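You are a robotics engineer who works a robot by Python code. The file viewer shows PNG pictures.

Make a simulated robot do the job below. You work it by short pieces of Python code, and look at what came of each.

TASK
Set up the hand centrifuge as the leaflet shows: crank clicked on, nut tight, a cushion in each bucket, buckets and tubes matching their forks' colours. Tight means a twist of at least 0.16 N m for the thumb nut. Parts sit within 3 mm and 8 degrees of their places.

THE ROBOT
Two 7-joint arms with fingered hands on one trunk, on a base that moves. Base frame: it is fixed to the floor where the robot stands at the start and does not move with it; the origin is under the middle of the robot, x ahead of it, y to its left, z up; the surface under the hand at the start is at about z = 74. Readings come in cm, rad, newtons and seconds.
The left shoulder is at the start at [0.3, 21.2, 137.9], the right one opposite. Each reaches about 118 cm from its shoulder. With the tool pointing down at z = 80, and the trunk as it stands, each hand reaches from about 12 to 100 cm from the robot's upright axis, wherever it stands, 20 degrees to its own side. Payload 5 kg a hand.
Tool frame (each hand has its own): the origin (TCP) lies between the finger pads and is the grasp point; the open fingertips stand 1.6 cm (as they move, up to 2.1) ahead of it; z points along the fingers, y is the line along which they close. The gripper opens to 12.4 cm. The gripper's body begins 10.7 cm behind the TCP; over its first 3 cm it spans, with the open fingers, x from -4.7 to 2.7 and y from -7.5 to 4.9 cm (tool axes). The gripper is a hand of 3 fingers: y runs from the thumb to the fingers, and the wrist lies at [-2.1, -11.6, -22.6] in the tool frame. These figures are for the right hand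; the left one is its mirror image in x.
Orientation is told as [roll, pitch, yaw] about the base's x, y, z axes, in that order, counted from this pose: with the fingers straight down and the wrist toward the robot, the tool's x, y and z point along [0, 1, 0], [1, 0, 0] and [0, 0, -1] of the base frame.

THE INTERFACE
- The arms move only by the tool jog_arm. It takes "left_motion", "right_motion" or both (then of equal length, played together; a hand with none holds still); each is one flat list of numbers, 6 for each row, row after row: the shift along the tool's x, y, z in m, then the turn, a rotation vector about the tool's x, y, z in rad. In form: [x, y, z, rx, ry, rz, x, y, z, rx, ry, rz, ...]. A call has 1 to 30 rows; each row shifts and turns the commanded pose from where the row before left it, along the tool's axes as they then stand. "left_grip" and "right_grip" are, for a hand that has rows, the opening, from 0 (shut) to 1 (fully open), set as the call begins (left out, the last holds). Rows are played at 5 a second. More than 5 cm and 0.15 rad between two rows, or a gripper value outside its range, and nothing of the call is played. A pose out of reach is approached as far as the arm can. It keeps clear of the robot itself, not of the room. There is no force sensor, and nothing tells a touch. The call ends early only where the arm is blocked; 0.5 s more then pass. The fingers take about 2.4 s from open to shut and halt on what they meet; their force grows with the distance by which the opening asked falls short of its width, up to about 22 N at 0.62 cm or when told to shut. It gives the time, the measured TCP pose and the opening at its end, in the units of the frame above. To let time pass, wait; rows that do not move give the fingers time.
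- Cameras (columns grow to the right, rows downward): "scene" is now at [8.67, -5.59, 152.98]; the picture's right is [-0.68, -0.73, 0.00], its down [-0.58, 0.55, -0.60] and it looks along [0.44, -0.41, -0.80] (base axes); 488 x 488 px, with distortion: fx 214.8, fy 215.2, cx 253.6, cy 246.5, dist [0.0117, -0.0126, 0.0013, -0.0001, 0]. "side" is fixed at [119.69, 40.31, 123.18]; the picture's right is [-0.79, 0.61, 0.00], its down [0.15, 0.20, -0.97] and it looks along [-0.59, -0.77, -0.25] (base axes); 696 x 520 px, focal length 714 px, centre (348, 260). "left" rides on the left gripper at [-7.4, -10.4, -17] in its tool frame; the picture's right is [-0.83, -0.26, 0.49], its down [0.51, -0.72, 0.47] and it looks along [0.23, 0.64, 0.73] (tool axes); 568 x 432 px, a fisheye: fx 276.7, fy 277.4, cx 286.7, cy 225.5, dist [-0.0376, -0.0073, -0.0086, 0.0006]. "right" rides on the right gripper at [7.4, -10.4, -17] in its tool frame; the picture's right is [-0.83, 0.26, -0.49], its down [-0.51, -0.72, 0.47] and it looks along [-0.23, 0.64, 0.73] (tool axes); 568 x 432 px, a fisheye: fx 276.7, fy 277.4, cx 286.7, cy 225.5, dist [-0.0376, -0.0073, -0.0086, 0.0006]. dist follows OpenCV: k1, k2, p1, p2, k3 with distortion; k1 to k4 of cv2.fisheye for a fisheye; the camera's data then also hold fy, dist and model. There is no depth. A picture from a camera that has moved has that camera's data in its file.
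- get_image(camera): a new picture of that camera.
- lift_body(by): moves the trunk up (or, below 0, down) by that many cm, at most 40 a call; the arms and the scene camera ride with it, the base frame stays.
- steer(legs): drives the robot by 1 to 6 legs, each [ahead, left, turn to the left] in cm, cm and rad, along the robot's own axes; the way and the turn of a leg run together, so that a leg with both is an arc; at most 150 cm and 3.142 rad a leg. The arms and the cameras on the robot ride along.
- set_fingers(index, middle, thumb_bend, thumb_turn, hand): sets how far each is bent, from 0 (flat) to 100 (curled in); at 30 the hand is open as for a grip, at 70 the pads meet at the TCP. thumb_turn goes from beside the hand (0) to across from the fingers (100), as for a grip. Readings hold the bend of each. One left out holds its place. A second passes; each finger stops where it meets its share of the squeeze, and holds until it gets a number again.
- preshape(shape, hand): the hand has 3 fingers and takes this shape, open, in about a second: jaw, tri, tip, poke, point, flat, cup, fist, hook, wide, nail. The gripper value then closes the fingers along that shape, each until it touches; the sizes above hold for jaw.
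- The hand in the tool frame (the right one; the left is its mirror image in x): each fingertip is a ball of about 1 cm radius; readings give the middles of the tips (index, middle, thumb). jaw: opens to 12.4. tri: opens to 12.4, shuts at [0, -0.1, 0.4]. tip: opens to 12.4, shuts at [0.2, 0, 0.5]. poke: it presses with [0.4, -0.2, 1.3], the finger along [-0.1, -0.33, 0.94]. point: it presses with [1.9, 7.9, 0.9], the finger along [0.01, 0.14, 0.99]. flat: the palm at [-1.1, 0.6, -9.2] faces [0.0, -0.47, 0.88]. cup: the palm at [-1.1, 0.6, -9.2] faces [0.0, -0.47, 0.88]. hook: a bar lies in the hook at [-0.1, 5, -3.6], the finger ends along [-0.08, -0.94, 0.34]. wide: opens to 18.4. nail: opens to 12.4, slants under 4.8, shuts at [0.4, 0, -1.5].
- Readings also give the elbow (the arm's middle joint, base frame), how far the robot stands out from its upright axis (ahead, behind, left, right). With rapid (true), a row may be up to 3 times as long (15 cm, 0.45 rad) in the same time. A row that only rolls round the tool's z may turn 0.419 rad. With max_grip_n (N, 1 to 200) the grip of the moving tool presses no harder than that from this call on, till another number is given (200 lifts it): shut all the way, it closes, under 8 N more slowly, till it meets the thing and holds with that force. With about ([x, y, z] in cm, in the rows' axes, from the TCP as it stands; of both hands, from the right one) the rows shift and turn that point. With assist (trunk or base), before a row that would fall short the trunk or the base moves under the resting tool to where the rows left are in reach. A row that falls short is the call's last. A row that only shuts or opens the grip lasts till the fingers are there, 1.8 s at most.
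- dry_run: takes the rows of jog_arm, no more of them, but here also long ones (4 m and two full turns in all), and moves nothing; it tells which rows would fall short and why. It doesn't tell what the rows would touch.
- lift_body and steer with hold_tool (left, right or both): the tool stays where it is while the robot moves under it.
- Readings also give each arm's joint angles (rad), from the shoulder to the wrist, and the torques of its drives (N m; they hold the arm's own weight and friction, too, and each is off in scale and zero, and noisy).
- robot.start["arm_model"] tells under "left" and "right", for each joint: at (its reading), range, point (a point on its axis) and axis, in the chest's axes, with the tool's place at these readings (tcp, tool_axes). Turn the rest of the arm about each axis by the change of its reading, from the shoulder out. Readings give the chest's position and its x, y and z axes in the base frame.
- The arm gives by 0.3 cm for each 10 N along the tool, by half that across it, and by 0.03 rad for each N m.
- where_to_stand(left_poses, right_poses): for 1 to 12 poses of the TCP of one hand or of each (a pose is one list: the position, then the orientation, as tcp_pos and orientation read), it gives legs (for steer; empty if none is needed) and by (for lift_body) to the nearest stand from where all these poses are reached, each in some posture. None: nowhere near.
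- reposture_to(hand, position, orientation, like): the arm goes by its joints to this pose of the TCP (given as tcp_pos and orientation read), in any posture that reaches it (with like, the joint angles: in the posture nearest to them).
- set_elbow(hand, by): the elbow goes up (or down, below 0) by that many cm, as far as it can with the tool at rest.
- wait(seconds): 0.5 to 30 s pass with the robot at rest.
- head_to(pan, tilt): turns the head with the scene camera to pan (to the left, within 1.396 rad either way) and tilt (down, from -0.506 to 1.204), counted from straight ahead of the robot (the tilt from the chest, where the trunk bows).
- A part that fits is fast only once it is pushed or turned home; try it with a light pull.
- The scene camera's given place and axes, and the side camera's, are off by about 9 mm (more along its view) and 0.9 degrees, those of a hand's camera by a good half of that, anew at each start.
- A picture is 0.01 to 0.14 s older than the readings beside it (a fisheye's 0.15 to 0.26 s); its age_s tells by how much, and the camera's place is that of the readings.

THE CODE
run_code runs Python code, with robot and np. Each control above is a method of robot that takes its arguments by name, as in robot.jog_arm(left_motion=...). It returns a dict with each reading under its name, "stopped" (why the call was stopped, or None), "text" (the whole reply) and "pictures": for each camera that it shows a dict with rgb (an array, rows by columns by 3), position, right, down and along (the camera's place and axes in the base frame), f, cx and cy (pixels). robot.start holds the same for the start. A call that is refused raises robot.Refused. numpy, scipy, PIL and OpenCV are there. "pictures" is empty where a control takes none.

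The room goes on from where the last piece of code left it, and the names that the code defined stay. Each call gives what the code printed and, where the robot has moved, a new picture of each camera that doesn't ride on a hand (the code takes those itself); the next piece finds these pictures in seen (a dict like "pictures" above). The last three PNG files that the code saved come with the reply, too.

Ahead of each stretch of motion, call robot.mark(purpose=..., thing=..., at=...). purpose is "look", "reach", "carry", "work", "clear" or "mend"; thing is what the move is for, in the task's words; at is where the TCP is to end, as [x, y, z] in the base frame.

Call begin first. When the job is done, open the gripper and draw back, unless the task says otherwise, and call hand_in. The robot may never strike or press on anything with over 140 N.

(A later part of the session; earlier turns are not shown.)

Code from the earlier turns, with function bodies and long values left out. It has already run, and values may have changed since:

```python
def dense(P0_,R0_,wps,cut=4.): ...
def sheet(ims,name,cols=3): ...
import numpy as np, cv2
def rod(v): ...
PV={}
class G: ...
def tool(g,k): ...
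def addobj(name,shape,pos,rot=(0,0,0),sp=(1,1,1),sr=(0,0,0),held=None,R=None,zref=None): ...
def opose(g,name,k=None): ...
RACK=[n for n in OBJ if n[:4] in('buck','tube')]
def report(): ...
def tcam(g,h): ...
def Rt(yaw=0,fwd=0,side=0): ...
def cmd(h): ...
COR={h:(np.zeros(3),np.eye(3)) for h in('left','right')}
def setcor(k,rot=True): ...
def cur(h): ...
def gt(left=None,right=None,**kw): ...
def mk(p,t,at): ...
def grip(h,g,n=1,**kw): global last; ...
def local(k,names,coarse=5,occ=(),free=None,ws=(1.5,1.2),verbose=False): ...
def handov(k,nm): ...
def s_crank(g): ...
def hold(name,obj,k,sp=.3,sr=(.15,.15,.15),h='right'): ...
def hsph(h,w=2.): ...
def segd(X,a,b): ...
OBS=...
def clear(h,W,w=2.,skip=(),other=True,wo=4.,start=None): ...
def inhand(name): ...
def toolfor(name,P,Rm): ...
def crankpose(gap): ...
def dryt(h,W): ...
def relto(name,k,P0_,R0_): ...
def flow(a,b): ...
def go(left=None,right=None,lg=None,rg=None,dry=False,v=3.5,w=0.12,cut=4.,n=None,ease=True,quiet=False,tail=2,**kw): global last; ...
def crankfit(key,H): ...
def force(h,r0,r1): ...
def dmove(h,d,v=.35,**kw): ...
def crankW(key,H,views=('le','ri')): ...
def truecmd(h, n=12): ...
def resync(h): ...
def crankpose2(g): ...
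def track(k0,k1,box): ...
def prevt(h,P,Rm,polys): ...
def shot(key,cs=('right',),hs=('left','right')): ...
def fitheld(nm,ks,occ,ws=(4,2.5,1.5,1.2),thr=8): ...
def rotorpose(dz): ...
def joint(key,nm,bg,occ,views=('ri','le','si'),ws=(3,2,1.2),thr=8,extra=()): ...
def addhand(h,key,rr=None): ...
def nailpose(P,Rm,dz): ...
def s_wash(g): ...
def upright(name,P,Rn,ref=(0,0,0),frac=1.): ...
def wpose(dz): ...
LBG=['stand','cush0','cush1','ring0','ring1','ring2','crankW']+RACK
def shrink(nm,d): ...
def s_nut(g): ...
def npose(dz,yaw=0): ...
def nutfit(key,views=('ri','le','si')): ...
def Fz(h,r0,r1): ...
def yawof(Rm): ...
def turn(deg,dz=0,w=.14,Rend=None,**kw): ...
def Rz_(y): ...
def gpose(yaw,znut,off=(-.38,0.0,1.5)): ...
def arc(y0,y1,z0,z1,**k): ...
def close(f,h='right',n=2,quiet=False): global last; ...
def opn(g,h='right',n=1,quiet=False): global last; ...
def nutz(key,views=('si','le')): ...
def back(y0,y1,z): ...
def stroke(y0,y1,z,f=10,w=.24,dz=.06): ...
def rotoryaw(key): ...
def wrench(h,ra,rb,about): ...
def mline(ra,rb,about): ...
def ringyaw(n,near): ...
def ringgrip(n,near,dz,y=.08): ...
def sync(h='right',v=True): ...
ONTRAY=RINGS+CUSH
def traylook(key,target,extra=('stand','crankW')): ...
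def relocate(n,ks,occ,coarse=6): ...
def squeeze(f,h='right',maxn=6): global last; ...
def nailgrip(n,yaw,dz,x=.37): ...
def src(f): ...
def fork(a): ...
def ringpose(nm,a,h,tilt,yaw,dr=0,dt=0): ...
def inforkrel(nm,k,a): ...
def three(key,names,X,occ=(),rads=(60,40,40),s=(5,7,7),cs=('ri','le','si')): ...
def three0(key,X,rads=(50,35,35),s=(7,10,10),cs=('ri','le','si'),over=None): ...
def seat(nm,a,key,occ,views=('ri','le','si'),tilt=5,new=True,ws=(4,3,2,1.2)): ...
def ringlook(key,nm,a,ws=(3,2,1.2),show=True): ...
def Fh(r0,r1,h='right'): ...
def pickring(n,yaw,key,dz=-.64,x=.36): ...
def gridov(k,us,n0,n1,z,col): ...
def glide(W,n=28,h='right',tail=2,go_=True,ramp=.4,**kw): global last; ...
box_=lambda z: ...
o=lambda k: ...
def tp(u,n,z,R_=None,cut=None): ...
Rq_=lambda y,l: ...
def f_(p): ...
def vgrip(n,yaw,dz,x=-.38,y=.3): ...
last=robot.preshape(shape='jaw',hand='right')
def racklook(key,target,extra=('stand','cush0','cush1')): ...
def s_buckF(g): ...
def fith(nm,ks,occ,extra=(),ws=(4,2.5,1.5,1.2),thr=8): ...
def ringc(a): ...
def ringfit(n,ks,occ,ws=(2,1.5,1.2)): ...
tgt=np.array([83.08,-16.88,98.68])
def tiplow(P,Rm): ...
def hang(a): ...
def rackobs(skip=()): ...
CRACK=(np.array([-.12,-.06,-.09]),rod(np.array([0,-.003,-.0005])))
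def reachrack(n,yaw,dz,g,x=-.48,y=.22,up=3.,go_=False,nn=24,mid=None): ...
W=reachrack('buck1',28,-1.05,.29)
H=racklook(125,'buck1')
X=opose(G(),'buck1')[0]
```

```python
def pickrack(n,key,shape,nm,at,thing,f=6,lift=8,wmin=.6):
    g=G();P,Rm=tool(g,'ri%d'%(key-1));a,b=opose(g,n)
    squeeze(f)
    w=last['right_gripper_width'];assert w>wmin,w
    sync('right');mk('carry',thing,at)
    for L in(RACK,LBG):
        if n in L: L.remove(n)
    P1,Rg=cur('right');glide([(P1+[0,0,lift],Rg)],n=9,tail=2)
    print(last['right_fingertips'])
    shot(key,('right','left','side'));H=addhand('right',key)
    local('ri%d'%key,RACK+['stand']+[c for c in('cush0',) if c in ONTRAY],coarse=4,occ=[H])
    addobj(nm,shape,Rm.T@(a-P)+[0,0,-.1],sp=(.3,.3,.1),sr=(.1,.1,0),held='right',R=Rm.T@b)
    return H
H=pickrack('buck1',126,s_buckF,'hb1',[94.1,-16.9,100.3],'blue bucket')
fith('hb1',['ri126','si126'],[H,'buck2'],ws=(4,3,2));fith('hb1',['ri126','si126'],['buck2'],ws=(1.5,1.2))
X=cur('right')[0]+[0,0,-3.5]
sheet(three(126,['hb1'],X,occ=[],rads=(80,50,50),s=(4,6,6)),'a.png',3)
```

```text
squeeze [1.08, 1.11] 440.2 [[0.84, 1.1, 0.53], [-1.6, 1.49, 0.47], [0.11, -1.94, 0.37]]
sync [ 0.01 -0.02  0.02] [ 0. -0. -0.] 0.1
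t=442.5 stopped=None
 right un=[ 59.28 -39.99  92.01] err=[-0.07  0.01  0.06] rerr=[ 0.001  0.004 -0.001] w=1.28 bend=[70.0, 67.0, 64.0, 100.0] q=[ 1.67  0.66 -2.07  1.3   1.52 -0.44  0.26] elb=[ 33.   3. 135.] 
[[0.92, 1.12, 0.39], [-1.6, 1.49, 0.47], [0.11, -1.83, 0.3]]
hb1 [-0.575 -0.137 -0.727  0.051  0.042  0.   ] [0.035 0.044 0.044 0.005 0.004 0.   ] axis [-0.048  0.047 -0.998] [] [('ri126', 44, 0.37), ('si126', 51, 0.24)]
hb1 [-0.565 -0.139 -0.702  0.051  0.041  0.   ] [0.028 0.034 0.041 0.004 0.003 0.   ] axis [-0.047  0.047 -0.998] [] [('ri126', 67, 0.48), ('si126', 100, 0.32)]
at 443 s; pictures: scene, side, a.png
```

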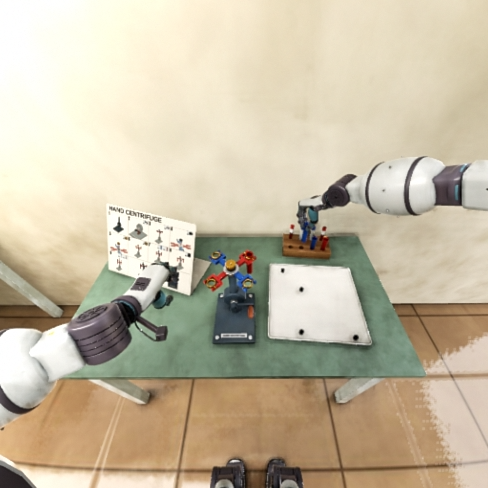

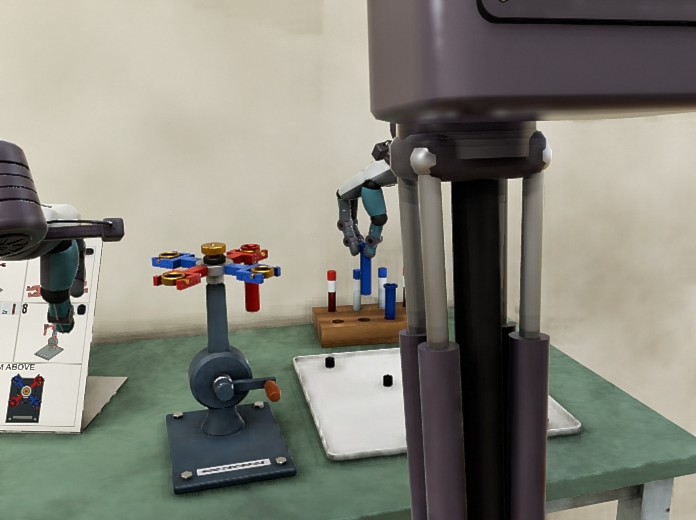

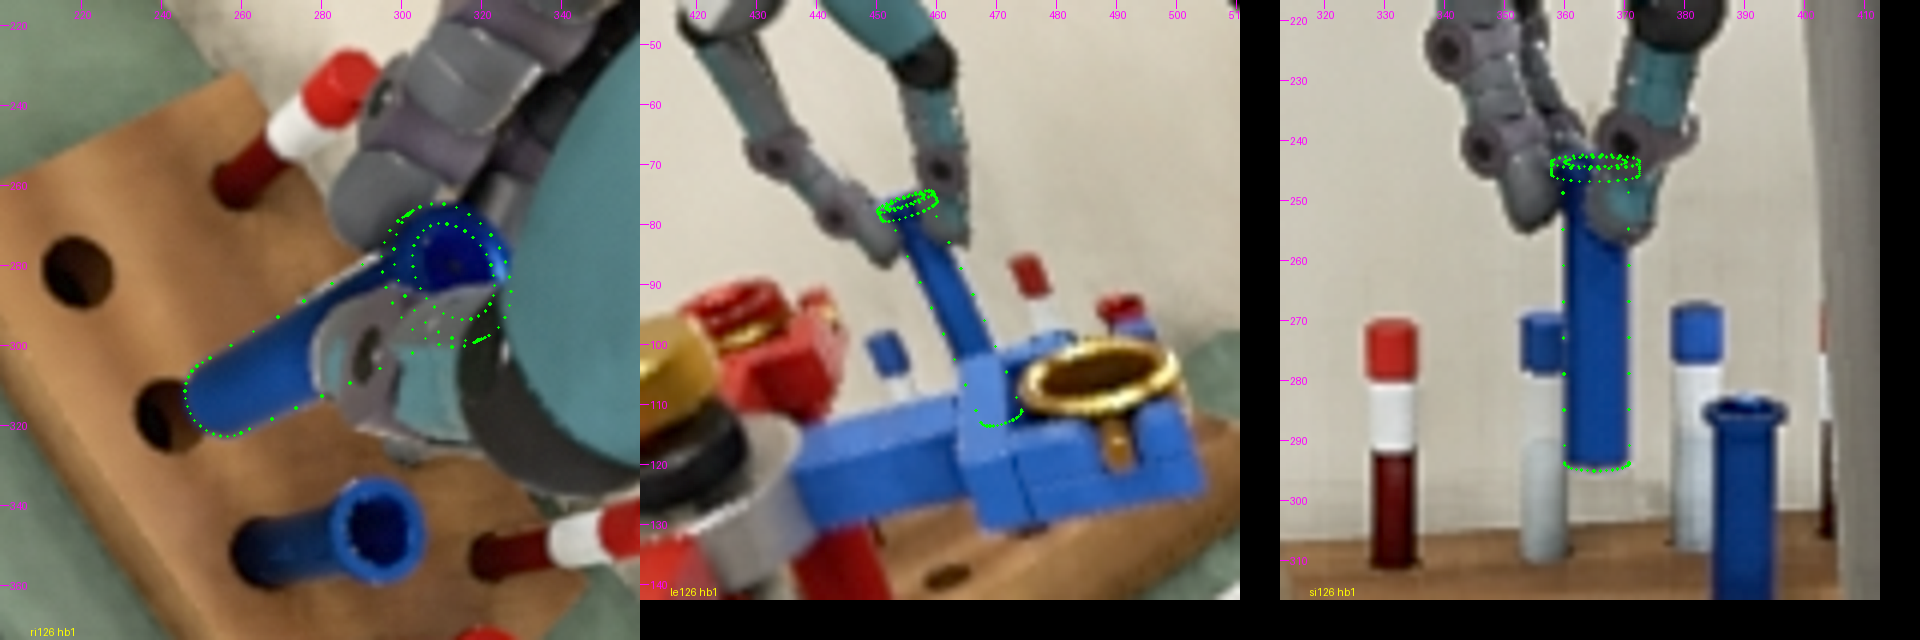

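```python
CROT=(np.array([-.04,-.03,-.09]),rod(np.array([.003,.001,0])))
def carryb(nm,a,yaw,L,zc=98.68,h=1.,via=(-7,-7,3.),go_=False,nn=24,c=None):
    COR['right']=CROT;rackobs()
    c=ringc(a) if c is None else c
    Ph,Rh=upright(nm,[c[0],c[1],zc+h],Rt(yaw),ref=(0,0,-L))
    P,Rg=cur('right')
    W=[(P+[1,1.5,8],Rg,6),(Ph+via,Rh,6),(Ph+[0,0,2.4],Rh,2),(Ph,Rh)]
    clear('right',W);glide(W,n=nn,go_=False)
    # lowest clearance of the held part's foot to the rotor
    d,_=dense(P,Rg,W);a_,b_=inhand(nm);ft=np.array([p+r@(a_+b_@[0,0,-L]) for p,r in d]);far=np.linalg.norm(ft[:,:2]-c[:2],axis=1)>.8
    print('foot',{n:round(float(min(segd(ft[far],p,q).min()-r for p,q,r in OBS[n]))-1,1) for n in('rotor','column','hang','rack')})
    return W
W=carryb('hb1',315,50,PV['bl'],via=(-9,-7,3.),nn=25)
```

```text
{'column': (7.3, 10, [95.0, -17.0, 108.0]), 'rack': (5.6, 5, [59.0, -40.0, 92.0]), 'rotor': (7.7, 10, [95.0, -17.0, 108.0])}
max step [3.189 0.039] every row is in reach
foot {'rotor': 2.4, 'column': 5.3, 'hang': 5.6, 'rack': 2.7}
at 443 s; pictures: scene, side
```

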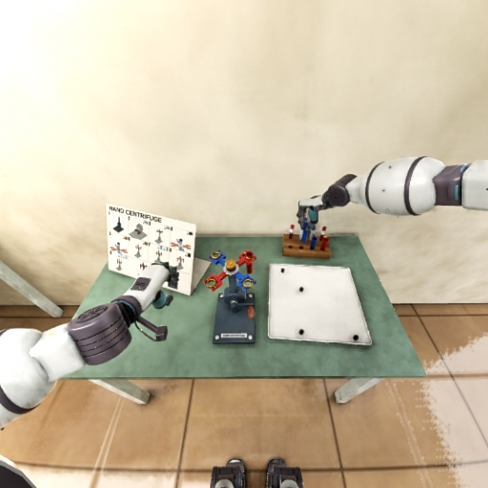

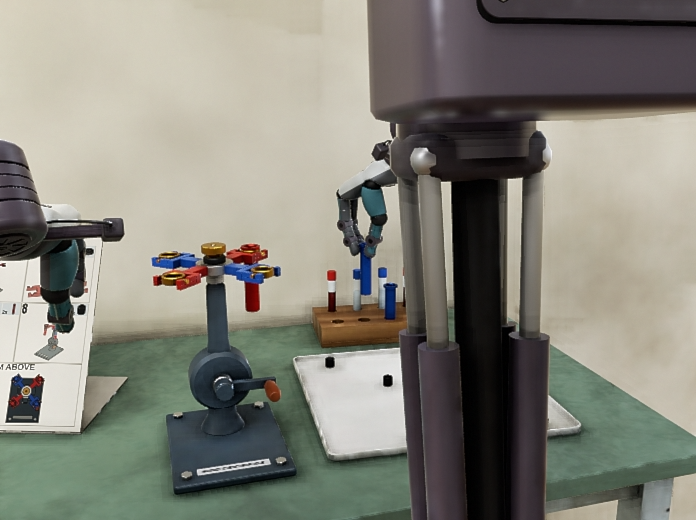

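```python
glide(W,n=25,tail=3)
print(last['right_gripper_width'],last['right_fingertips'])
def overring(key,nm,rn,a):
    shot(key,('right','left','side'));H=addhand('right',key);key=str(key)
    joint(key,nm,{'le':LBG+['rotorW'],'ri':['rotorW']},[H,'nutW'])
    ringfit(rn,['ri'+key,'le'+key,'si'+key],[H,'nutW',nm,'rotorW'])
    g=G();p,Rm=opose(g,nm,'ri'+key);foot=p-Rm[:,2]*PV['bl'];q,Rq=opose(g,rn);top=q+Rq[:,2]*PV['rh']
    print('foot',foot.round(2),'axis',Rm[:,2].round(3),'ring top',top.round(2),'fork',fork(a)[0].round(2))
    X=ringc(a)+[0,0,.5]
    sheet(three0(key,X,rads=(30,30,25),s=(10,10,12))+three(key,[nm,rn],X,occ=[H,'nutW','rotorW'],rads=(30,30,25),s=(10,10,12)),'a.png',3)
    return H,foot,top
H,foot,top=overring(127,'hb1','rBL',315)
```

```text
t=448.2 stopped=None
 right un=[ 94.61 -16.5  108.43] err=[ 0.01  0.08 -0.01] rerr=[ 0.003  0.001 -0.003] w=1.08 bend=[70.0, 67.0, 65.0, 100.0] q=[ 1.88  0.41 -1.96  1.94  1.01 -0.74  0.95] elb=[ 43.  -2. 145.] 
1.08 [[0.86, 1.01, 0.43], [-1.49, 1.35, 0.57], [0.12, -1.91, 0.39]]
hb1 [-0.776 -0.031 -0.677  0.051  0.084  0.   ] T [ 0.051 -0.083 -0.017 -0.002  0.002 -0.001] [('ri', 39, 0.24), ('le', 38, 0.13), ('si', 45, 0.18)]
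rBL [ 94.12 -16.94  98.1 ] [ 0.047 -0.021  0.999] [0.015 0.018 0.016] [('ri127', 94, 0.32), ('le127', 86, 0.41), ('si127', 89, 0.31)]
foot [ 94.39 -16.84  99.71] axis [-0.025 -0.031  0.999] ring top [ 94.16 -16.96  98.88] fork [ 94.07 -16.96  97.57]
at 448 s; pictures: scene, side, a.png
```

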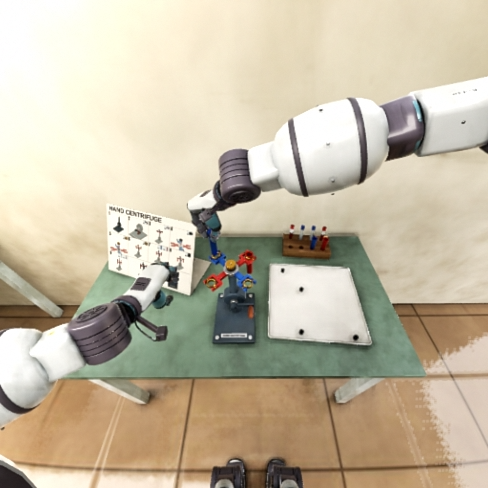

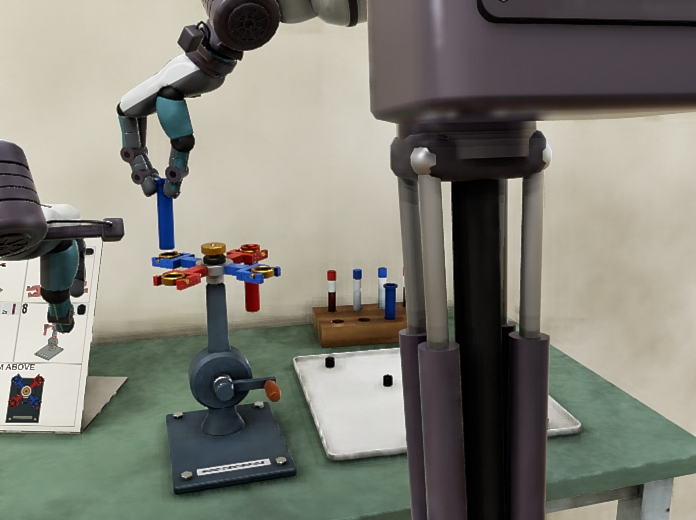

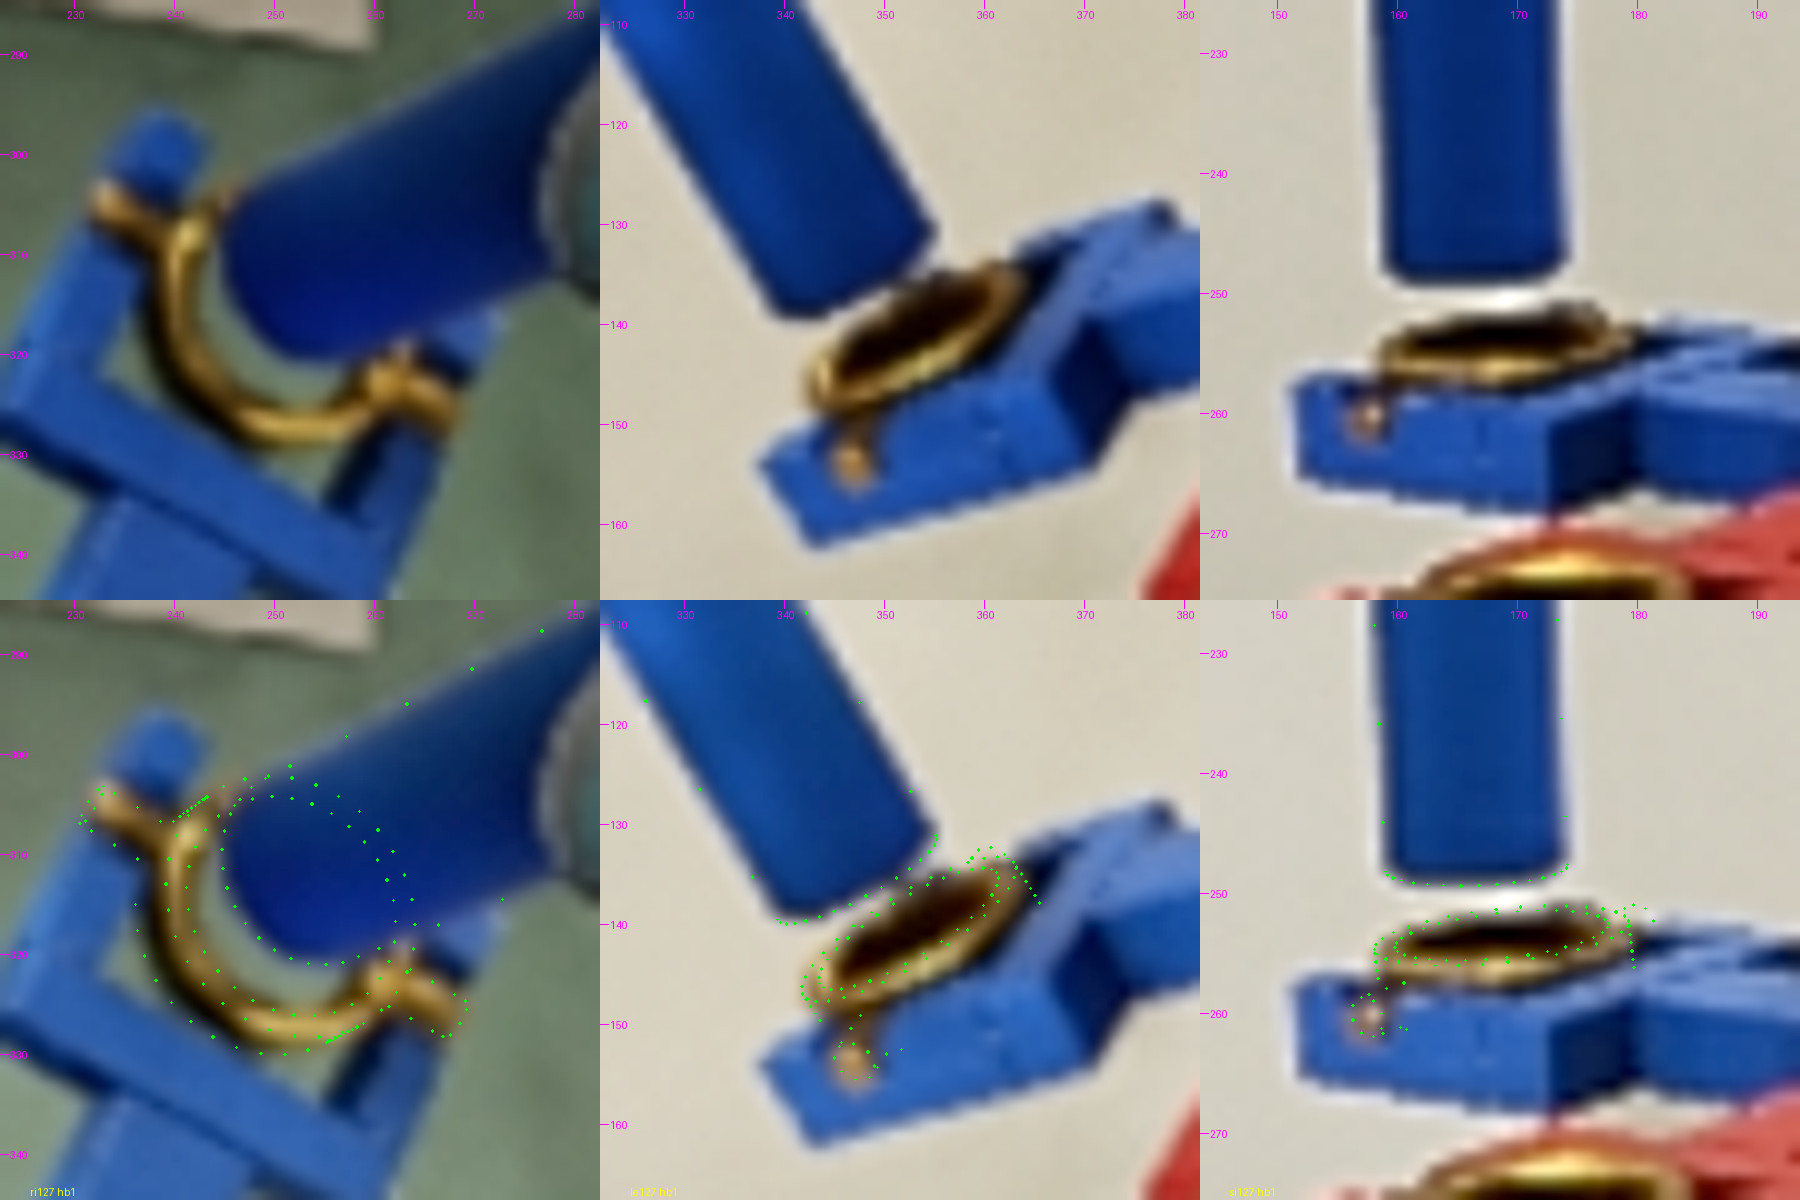

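```python
def enter(key,nm,c,yaw,L,zc=98.68,h=.6,depth=1.2,n=8,names=None):
    setcor('ri%d'%(key-1));r0=last
    Pa,Ra=upright(nm,[c[0],c[1],zc+h],Rt(yaw),ref=(0,0,-L))
    glide([(Pa,Ra,.3),(Pa-[0,0,h+depth],Ra)],n=n,tail=2)
    print(Fh(r0,last).round(1),last['right_fingertips'])
    shot(key,('right','left','side'));H=addhand('right',key)
    sheet(three(key,names or [nm],[c[0],c[1],zc],occ=[H,'nutW','rotorW'],rads=(30,30,25),s=(10,10,12)),'a.png',3);return H
H=enter(128,'hb1',(94.13,-16.96),50,PV['bl'],h=.7)
```

```text
cor right [ 0.079 -0.029 -0.058] [ 0.002  0.003 -0.004]
t=450.3 stopped=None
 right un=[ 94.48 -16.5  106.17] err=[-0.08 -0.07 -0.02] rerr=[ 0.001 -0.002 -0.   ] w=1.08 bend=[70.0, 67.0, 65.0, 100.0] q=[ 1.86  0.4  -1.98  1.94  0.92 -0.76  1.  ] elb=[ 44.  -2. 144.] 
[ 0.5  0.2 -0.7] [[0.86, 1.01, 0.43], [-1.49, 1.35, 0.57], [0.12, -1.91, 0.39]]
at 450 s; pictures: scene, side, a.png
```

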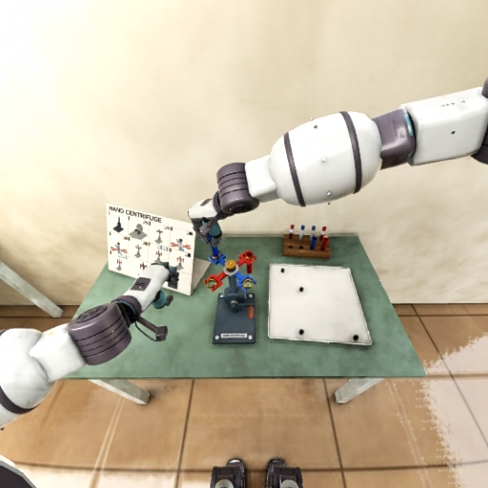

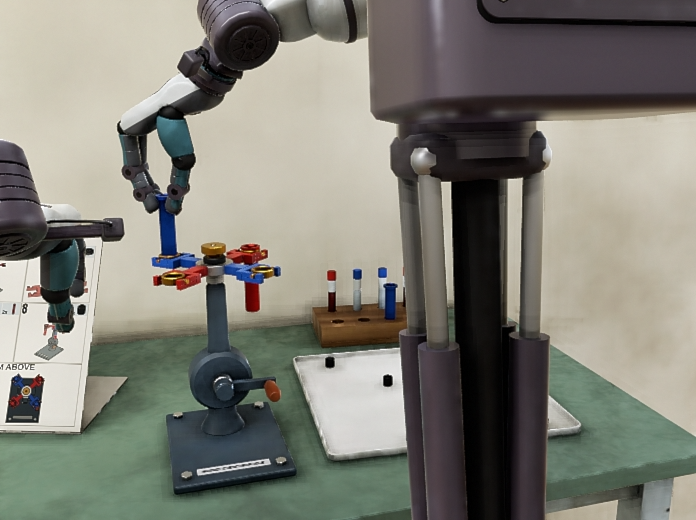

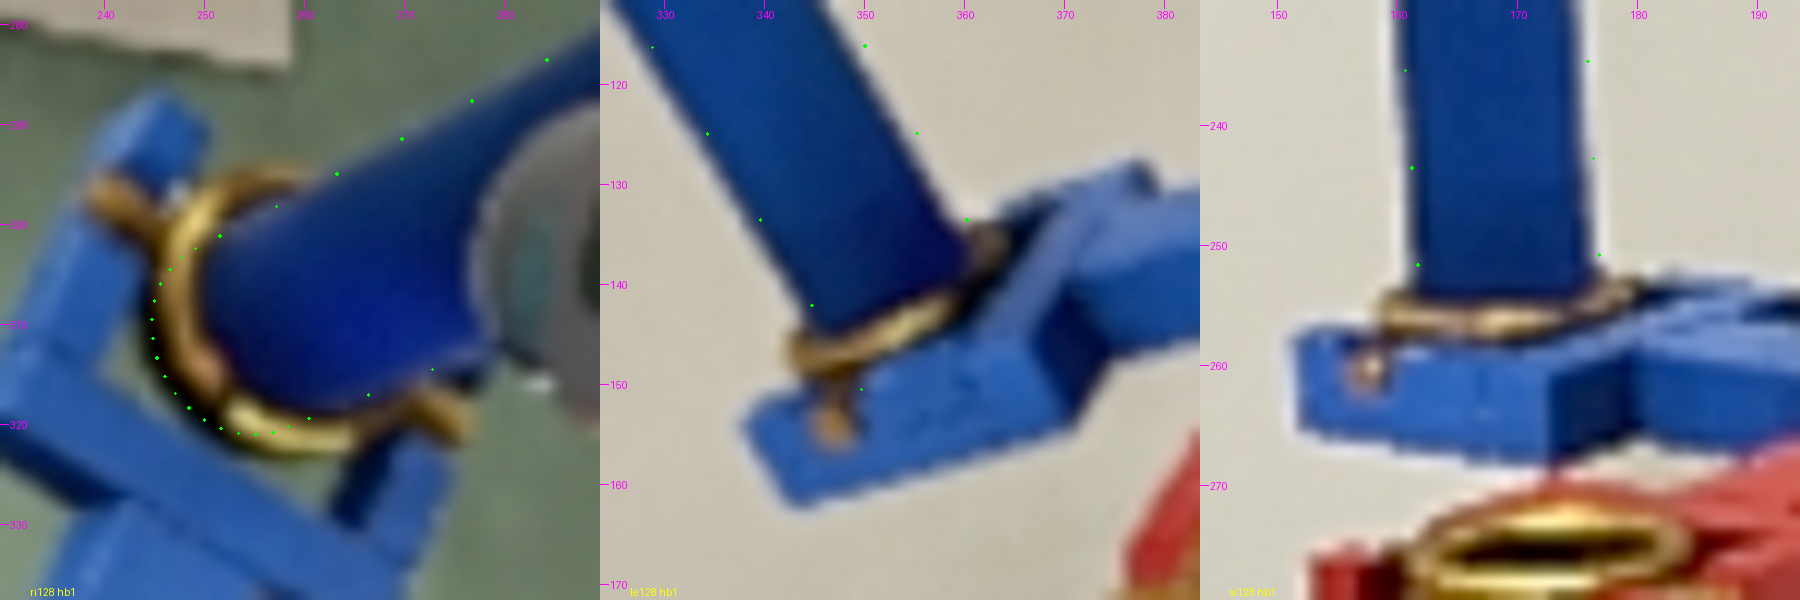

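```python
def lowrel(key,thing,c,zt=98.95,g=.27,n=9):
    P,Rg=cur('right');dz=tiplow(P,Rg).min()-zt;r0=last
    glide([(P-[0,0,dz],Rg)],n=n,tail=2);F=Fh(r0,last);print('dz',round(dz,2),F.round(1),last['right_gripper_width'])
    shot(key,('right','left','side'));ims=three0(key,c,rads=(50,40,40),s=(6,8,8))
    if F[2]>-2.5 and not last['stopped']:
        mk('clear',thing,cur('right')[0]+[0,0,4]);opn(g,n=1)
        shot(key+1,('right','left','side'));ims+=three0(key+1,c,rads=(50,40,40),s=(6,8,8));sync('right')
    sheet(ims,'a.png',3)
lowrel(129,'blue bucket',ringc(315))
```

```text
t=452.6 stopped=None
 right un=[ 94.59 -16.41 100.71] err=[0.04 0.02 0.11] rerr=[ 0.001 -0.002 -0.   ] w=1.08 bend=[70.0, 67.0, 65.0, 100.0] q=[ 1.76  0.39 -1.99  1.91  0.81 -0.75  1.03] elb=[ 44.  -3. 140.] 
dz 5.59 [-1.5  1.8  1.9] 1.08
t=454.1 stopped=None
 right un=[ 94.59 -16.41 100.72] err=[0.03 0.02 0.12] rerr=[ 0.001 -0.002 -0.   ] w=3.29 bend=[60.0, 59.0, 60.0, 100.0] q=[ 1.76  0.39 -1.99  1.91  0.81 -0.75  1.03] elb=[ 44.  -3. 140.] 
[[0.88, 2.6, 0.5], [-1.51, 2.6, 0.52], [0.09, -2.78, 0.45]]
sync [0.03 0.02 0.01] [-0. -0. -0.] 0.07
at 454 s; pictures: scene, side, a.png
```

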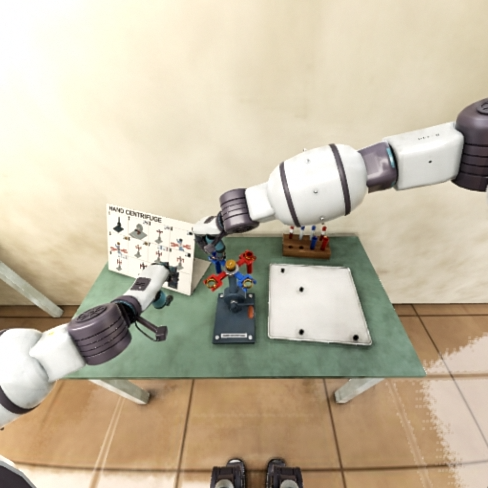

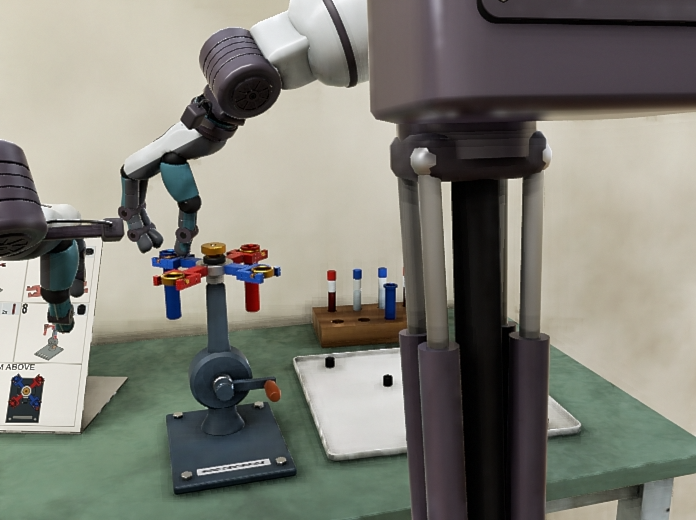

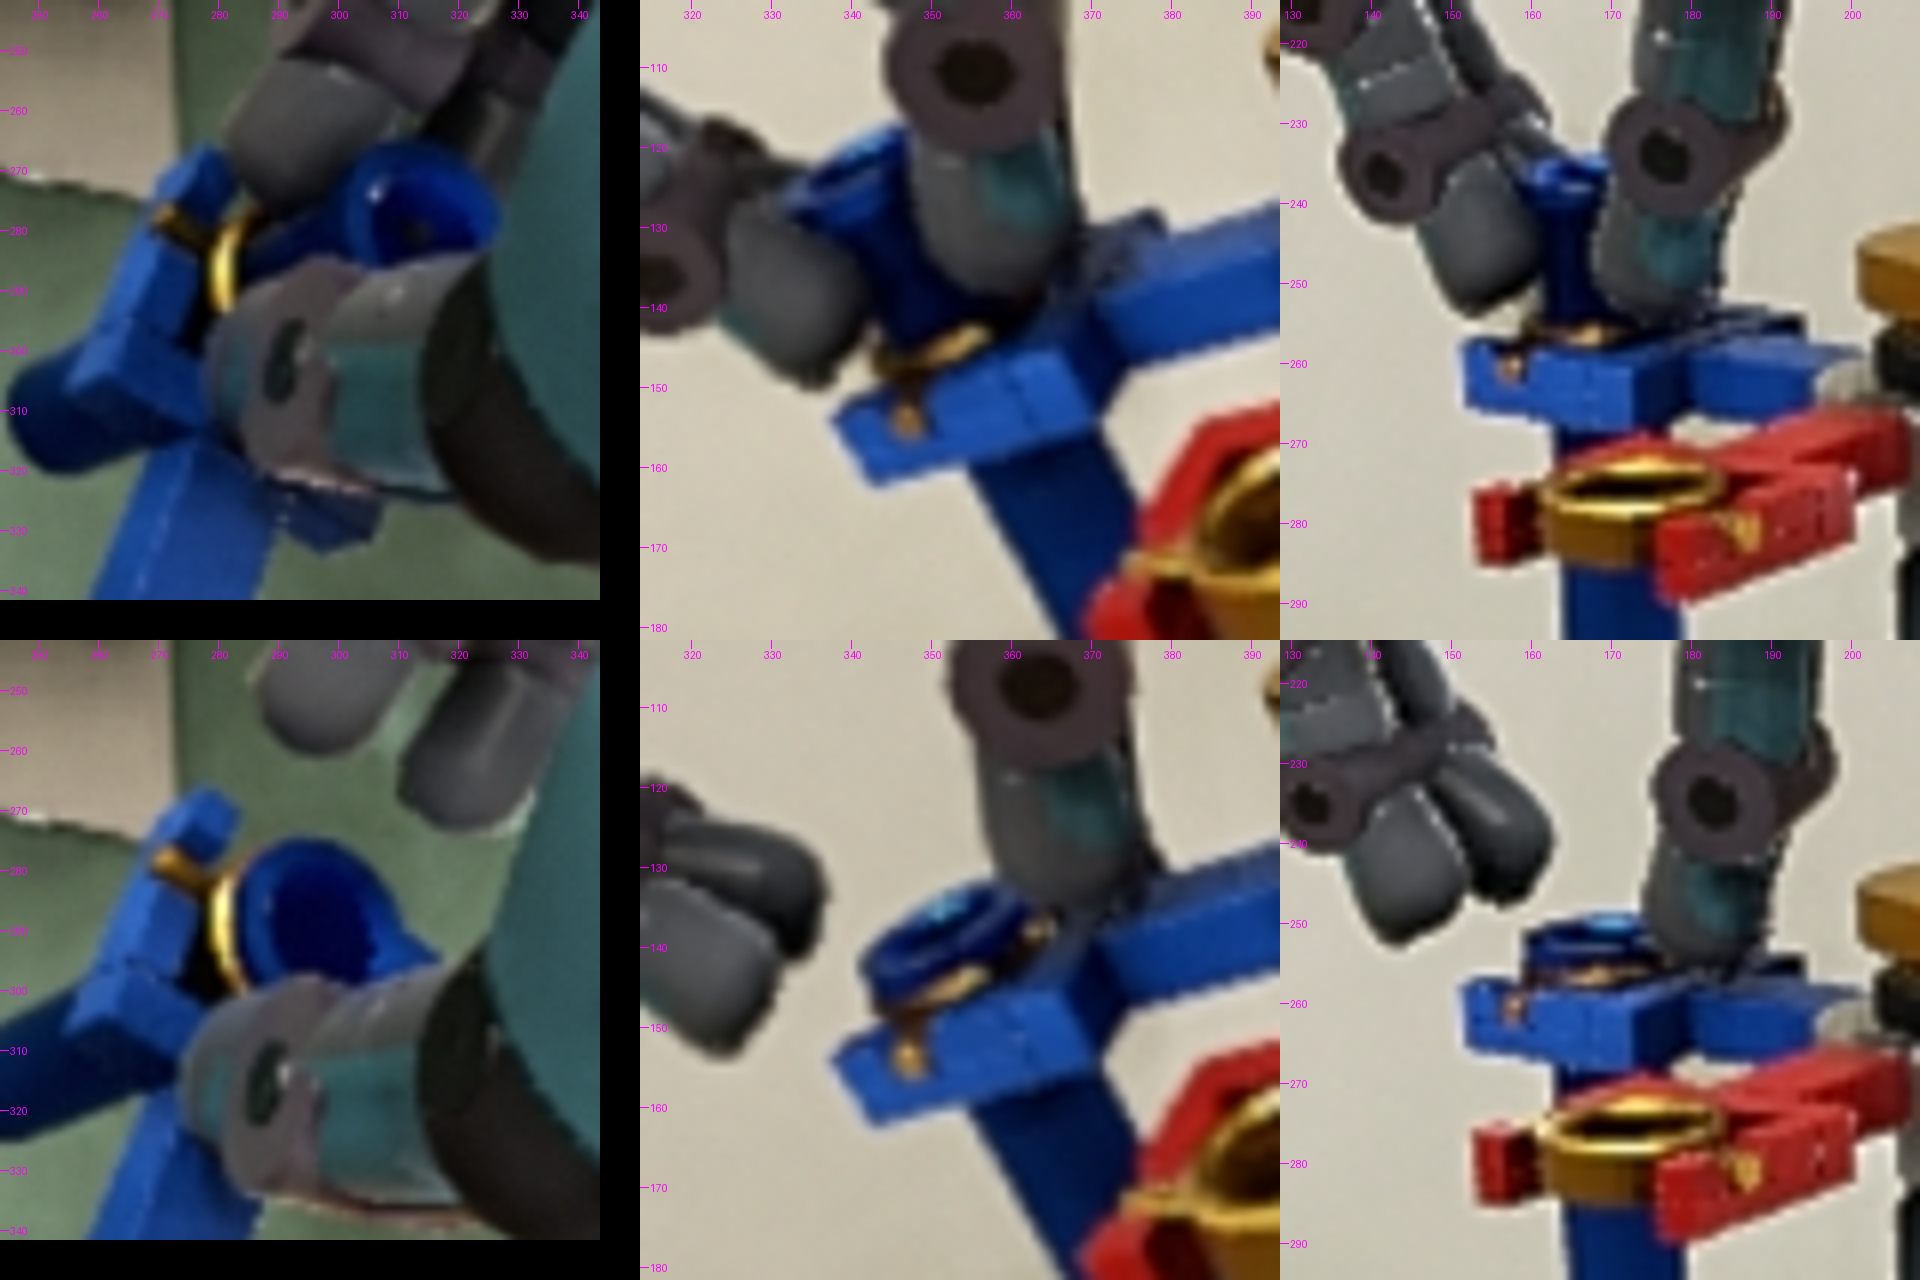

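```python
hang(315)
W=reachrack('buck2',28,-1.05,.30,x=-.42,y=.15,up=3.5,nn=26,mid=[(np.array([80.,-25,104]),Rt(42),8)])
clear('right',W[1:],w=3.7,start=W[0][:2])
```

```text
{'column': (1.9, 11, [94.0, -16.0, 101.0]), 'rack': (1.3, 6, [54.0, -40.0, 84.0]), 'rotor': (-0.2, 10, [94.0, -16.0, 101.0]), 'hang': (1.0, 10, [94.0, -16.0, 101.0]), 'table': (7.9, 10, [54.0, -40.0, 84.0])}
max step [3.561 0.033] every row is in reach
{'column': (4.2, 10, [93.0, -18.0, 105.0]), 'rack': (1.3, 6, [54.0, -40.0, 84.0]), 'rotor': (4.4, 10, [85.0, -22.0, 104.0]), 'hang': (4.2, 10, [87.0, -21.0, 105.0]), 'table': (7.9, 10, [54.0, -40.0, 84.0])}
at 454 s; pictures: scene, side
```

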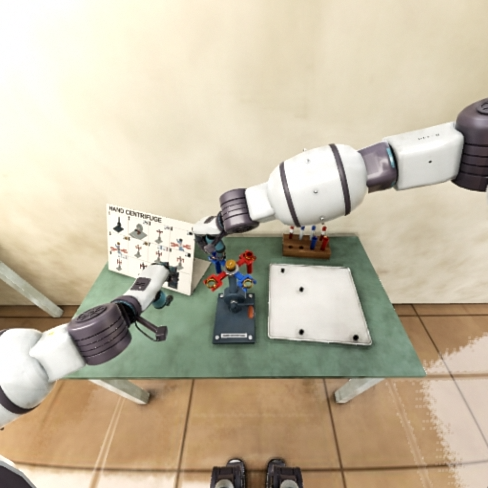

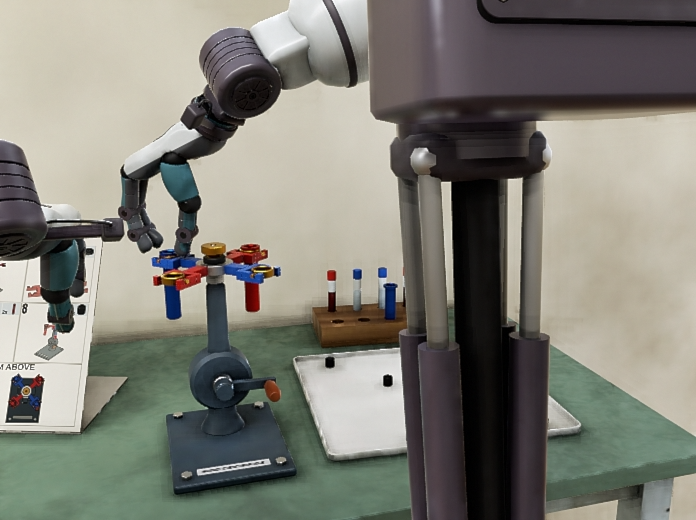

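```python
mk('reach','blue bucket',W[-1][0])
glide(W,n=26,tail=3,rg=.30)
shot(131,('right','left','side'))
H=racklook(131,'buck2')
X=opose(G(),'buck2')[0]
sheet(three(131,['buck2'],X,occ=[H],rads=(50,35,35),s=(6,9,9)),'a.png',3);print(last['right_fingertips'])
```

```text
t=460.5 stopped=None
 right un=[ 54.32 -39.66  83.91] err=[-0.01 -0.05 -0.01] rerr=[0.002 0.002 0.   ] w=3.58 bend=[58.0, 58.0, 59.0, 100.0] q=[ 1.55  0.66 -2.07  1.18  1.67 -0.34  0.04] elb=[ 33.   4. 130.] 
T [-0.106 -0.057 -0.045  0.002  0.003 -0.003] {'buck2': [-0.43, 0.15, -0.59], 'buck3': [-4.62, -2.57, -0.54], 'tube1': [0.26, 8.21, -2.08], 'tube2': [-3.94, 5.49, -2.03], 'tube3': [-8.13, 2.76, -1.99]}
[[0.9, 2.72, 0.51], [-1.69, 2.82, 0.53], [0.06, -2.99, 0.41]]
at 461 s; pictures: scene, side, a.png
```

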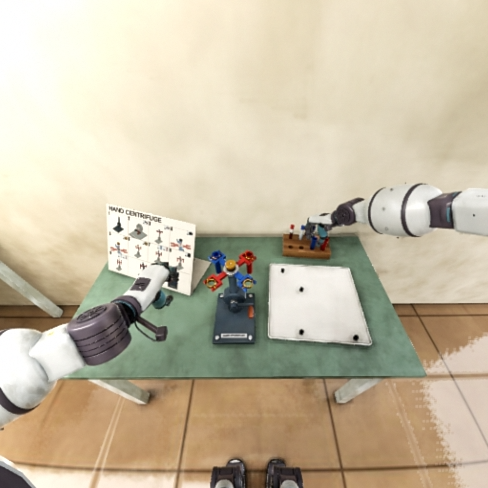

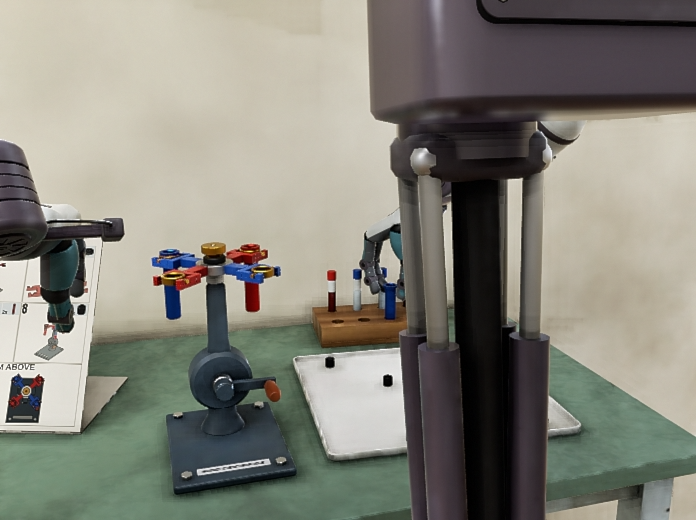

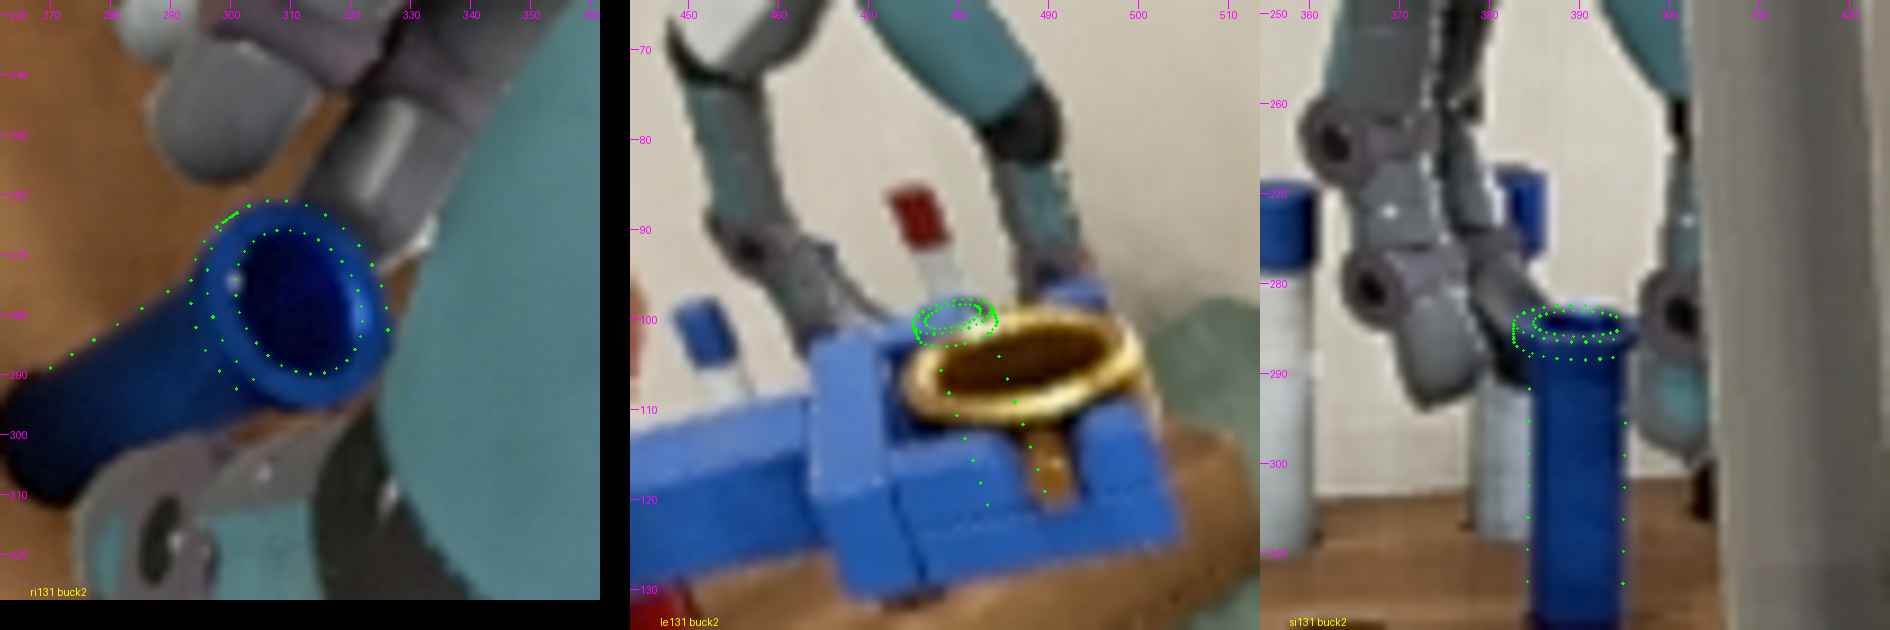

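```python
H=pickrack('buck2',132,s_buckF,'hb2',[83.3,-6,100.3],'blue bucket')
fith('hb2',['ri132','si132'],[H],ws=(4,3,2));fith('hb2',['ri132','si132'],[],ws=(1.5,1.2))
X=cur('right')[0]+[0,0,-3.5]
sheet(three(132,['hb2'],X,occ=[],rads=(80,50,50),s=(4,6,6)),'a.png',3)
W=carryb('hb2',135,55,PV['bl'],via=(-9,-9,3.),nn=25)
```

```text
squeeze [1.13, 1.13] 462.8 [[0.79, 1.39, 0.51], [-1.57, 1.72, 0.44], [-0.02, -1.68, 0.27]]
sync [-0.04 -0.02 -0.11] [ 0.001 -0.    -0.   ] 0.07
t=465.1 stopped=None
 right un=[ 54.28 -39.75  91.64] err=[-0.01 -0.12 -0.17] rerr=[0.001 0.002 0.   ] w=1.21 bend=[67.0, 66.0, 66.0, 100.0] q=[ 1.67  0.72 -2.09  1.29  1.64 -0.42  0.11] elb=[ 30.   5. 136.] 
[[0.78, 1.28, 0.46], [-1.62, 1.6, 0.55], [-0.02, -1.68, 0.27]]
hb2 [-0.425  0.003 -0.751  0.046  0.014  0.   ] [0.031 0.041 0.043 0.005 0.004 0.   ] axis [-0.019  0.039 -0.999] [] [('ri132', 50, 0.34), ('si132', 53, 0.31)]
hb2 [-0.362  0.017 -0.76   0.05   0.005  0.   ] [0.027 0.033 0.04  0.004 0.003 0.   ] axis [-0.01   0.043 -0.999] [] [('ri132', 77, 0.58), ('si132', 101, 0.39)]
{'column': (7.5, 5, [83.0, -6.0, 108.0]), 'rack': (5.5, 5, [54.0, -40.0, 92.0]), 'rotor': (7.9, 5, [83.0, -6.0, 108.0])}
max step [3.338 0.048] every row is in reach
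foot {'rotor': 2.4, 'column': 5.6, 'hang': 6.4, 'rack': 2.5}
at 465 s; pictures: scene, side, a.png
```

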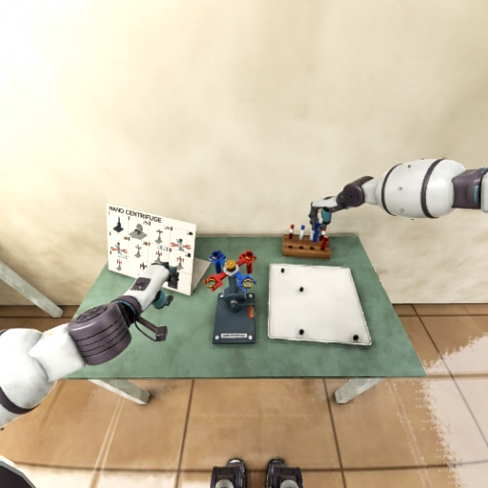

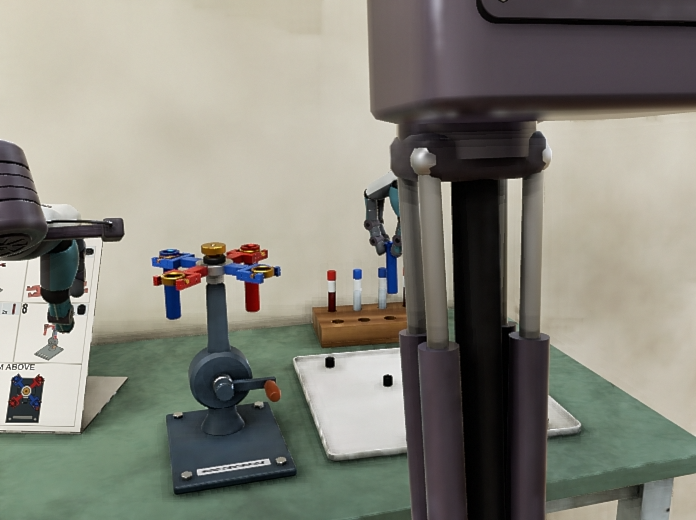

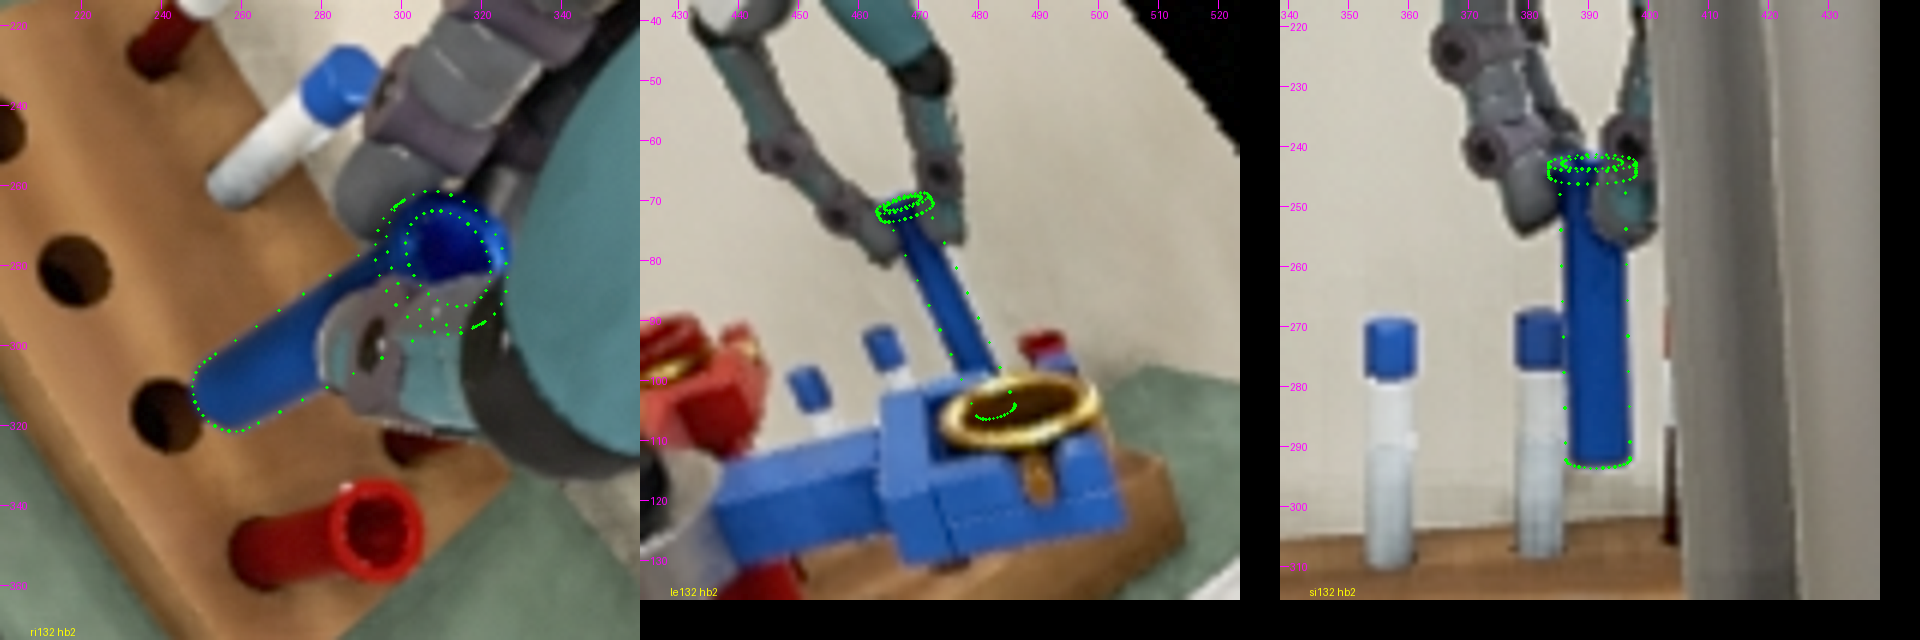

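```python
glide(W,n=25,tail=3)
print(last['right_gripper_width'],last['right_fingertips'])
H,foot,top=overring(133,'hb2','rFR',135)
```

```text
t=470.8 stopped=None
 right un=[ 83.62  -5.68 108.42] err=[ 0.09 -0.01  0.02] rerr=[-0.003  0.003 -0.002] w=1.22 bend=[68.0, 66.0, 66.0, 100.0] q=[ 1.9   0.71 -2.    2.27  0.94 -0.73  0.9 ] elb=[ 31.   5. 145.] 
1.22 [[0.78, 1.28, 0.46], [-1.62, 1.6, 0.55], [-0.02, -1.68, 0.27]]
hb2 [-0.568  0.24  -0.722  0.066  0.021  0.   ] T [-0.     0.007  0.035  0.     0.004 -0.001] [('ri', 33, 0.38), ('le', 30, 0.23), ('si', 54, 0.32)]
rFR [83.19 -5.92 97.98] [-0.     0.033  0.999] [0.013 0.015 0.013] [('ri133', 93, 0.22), ('le133', 99, 0.43), ('si133', 90, 0.34)]
foot [83.35 -6.17 99.77] axis [ 0.008 -0.017  1.   ] ring top [83.19 -5.9  98.76] fork [83.21 -5.99 97.55]
at 471 s; pictures: scene, side, a.png
```

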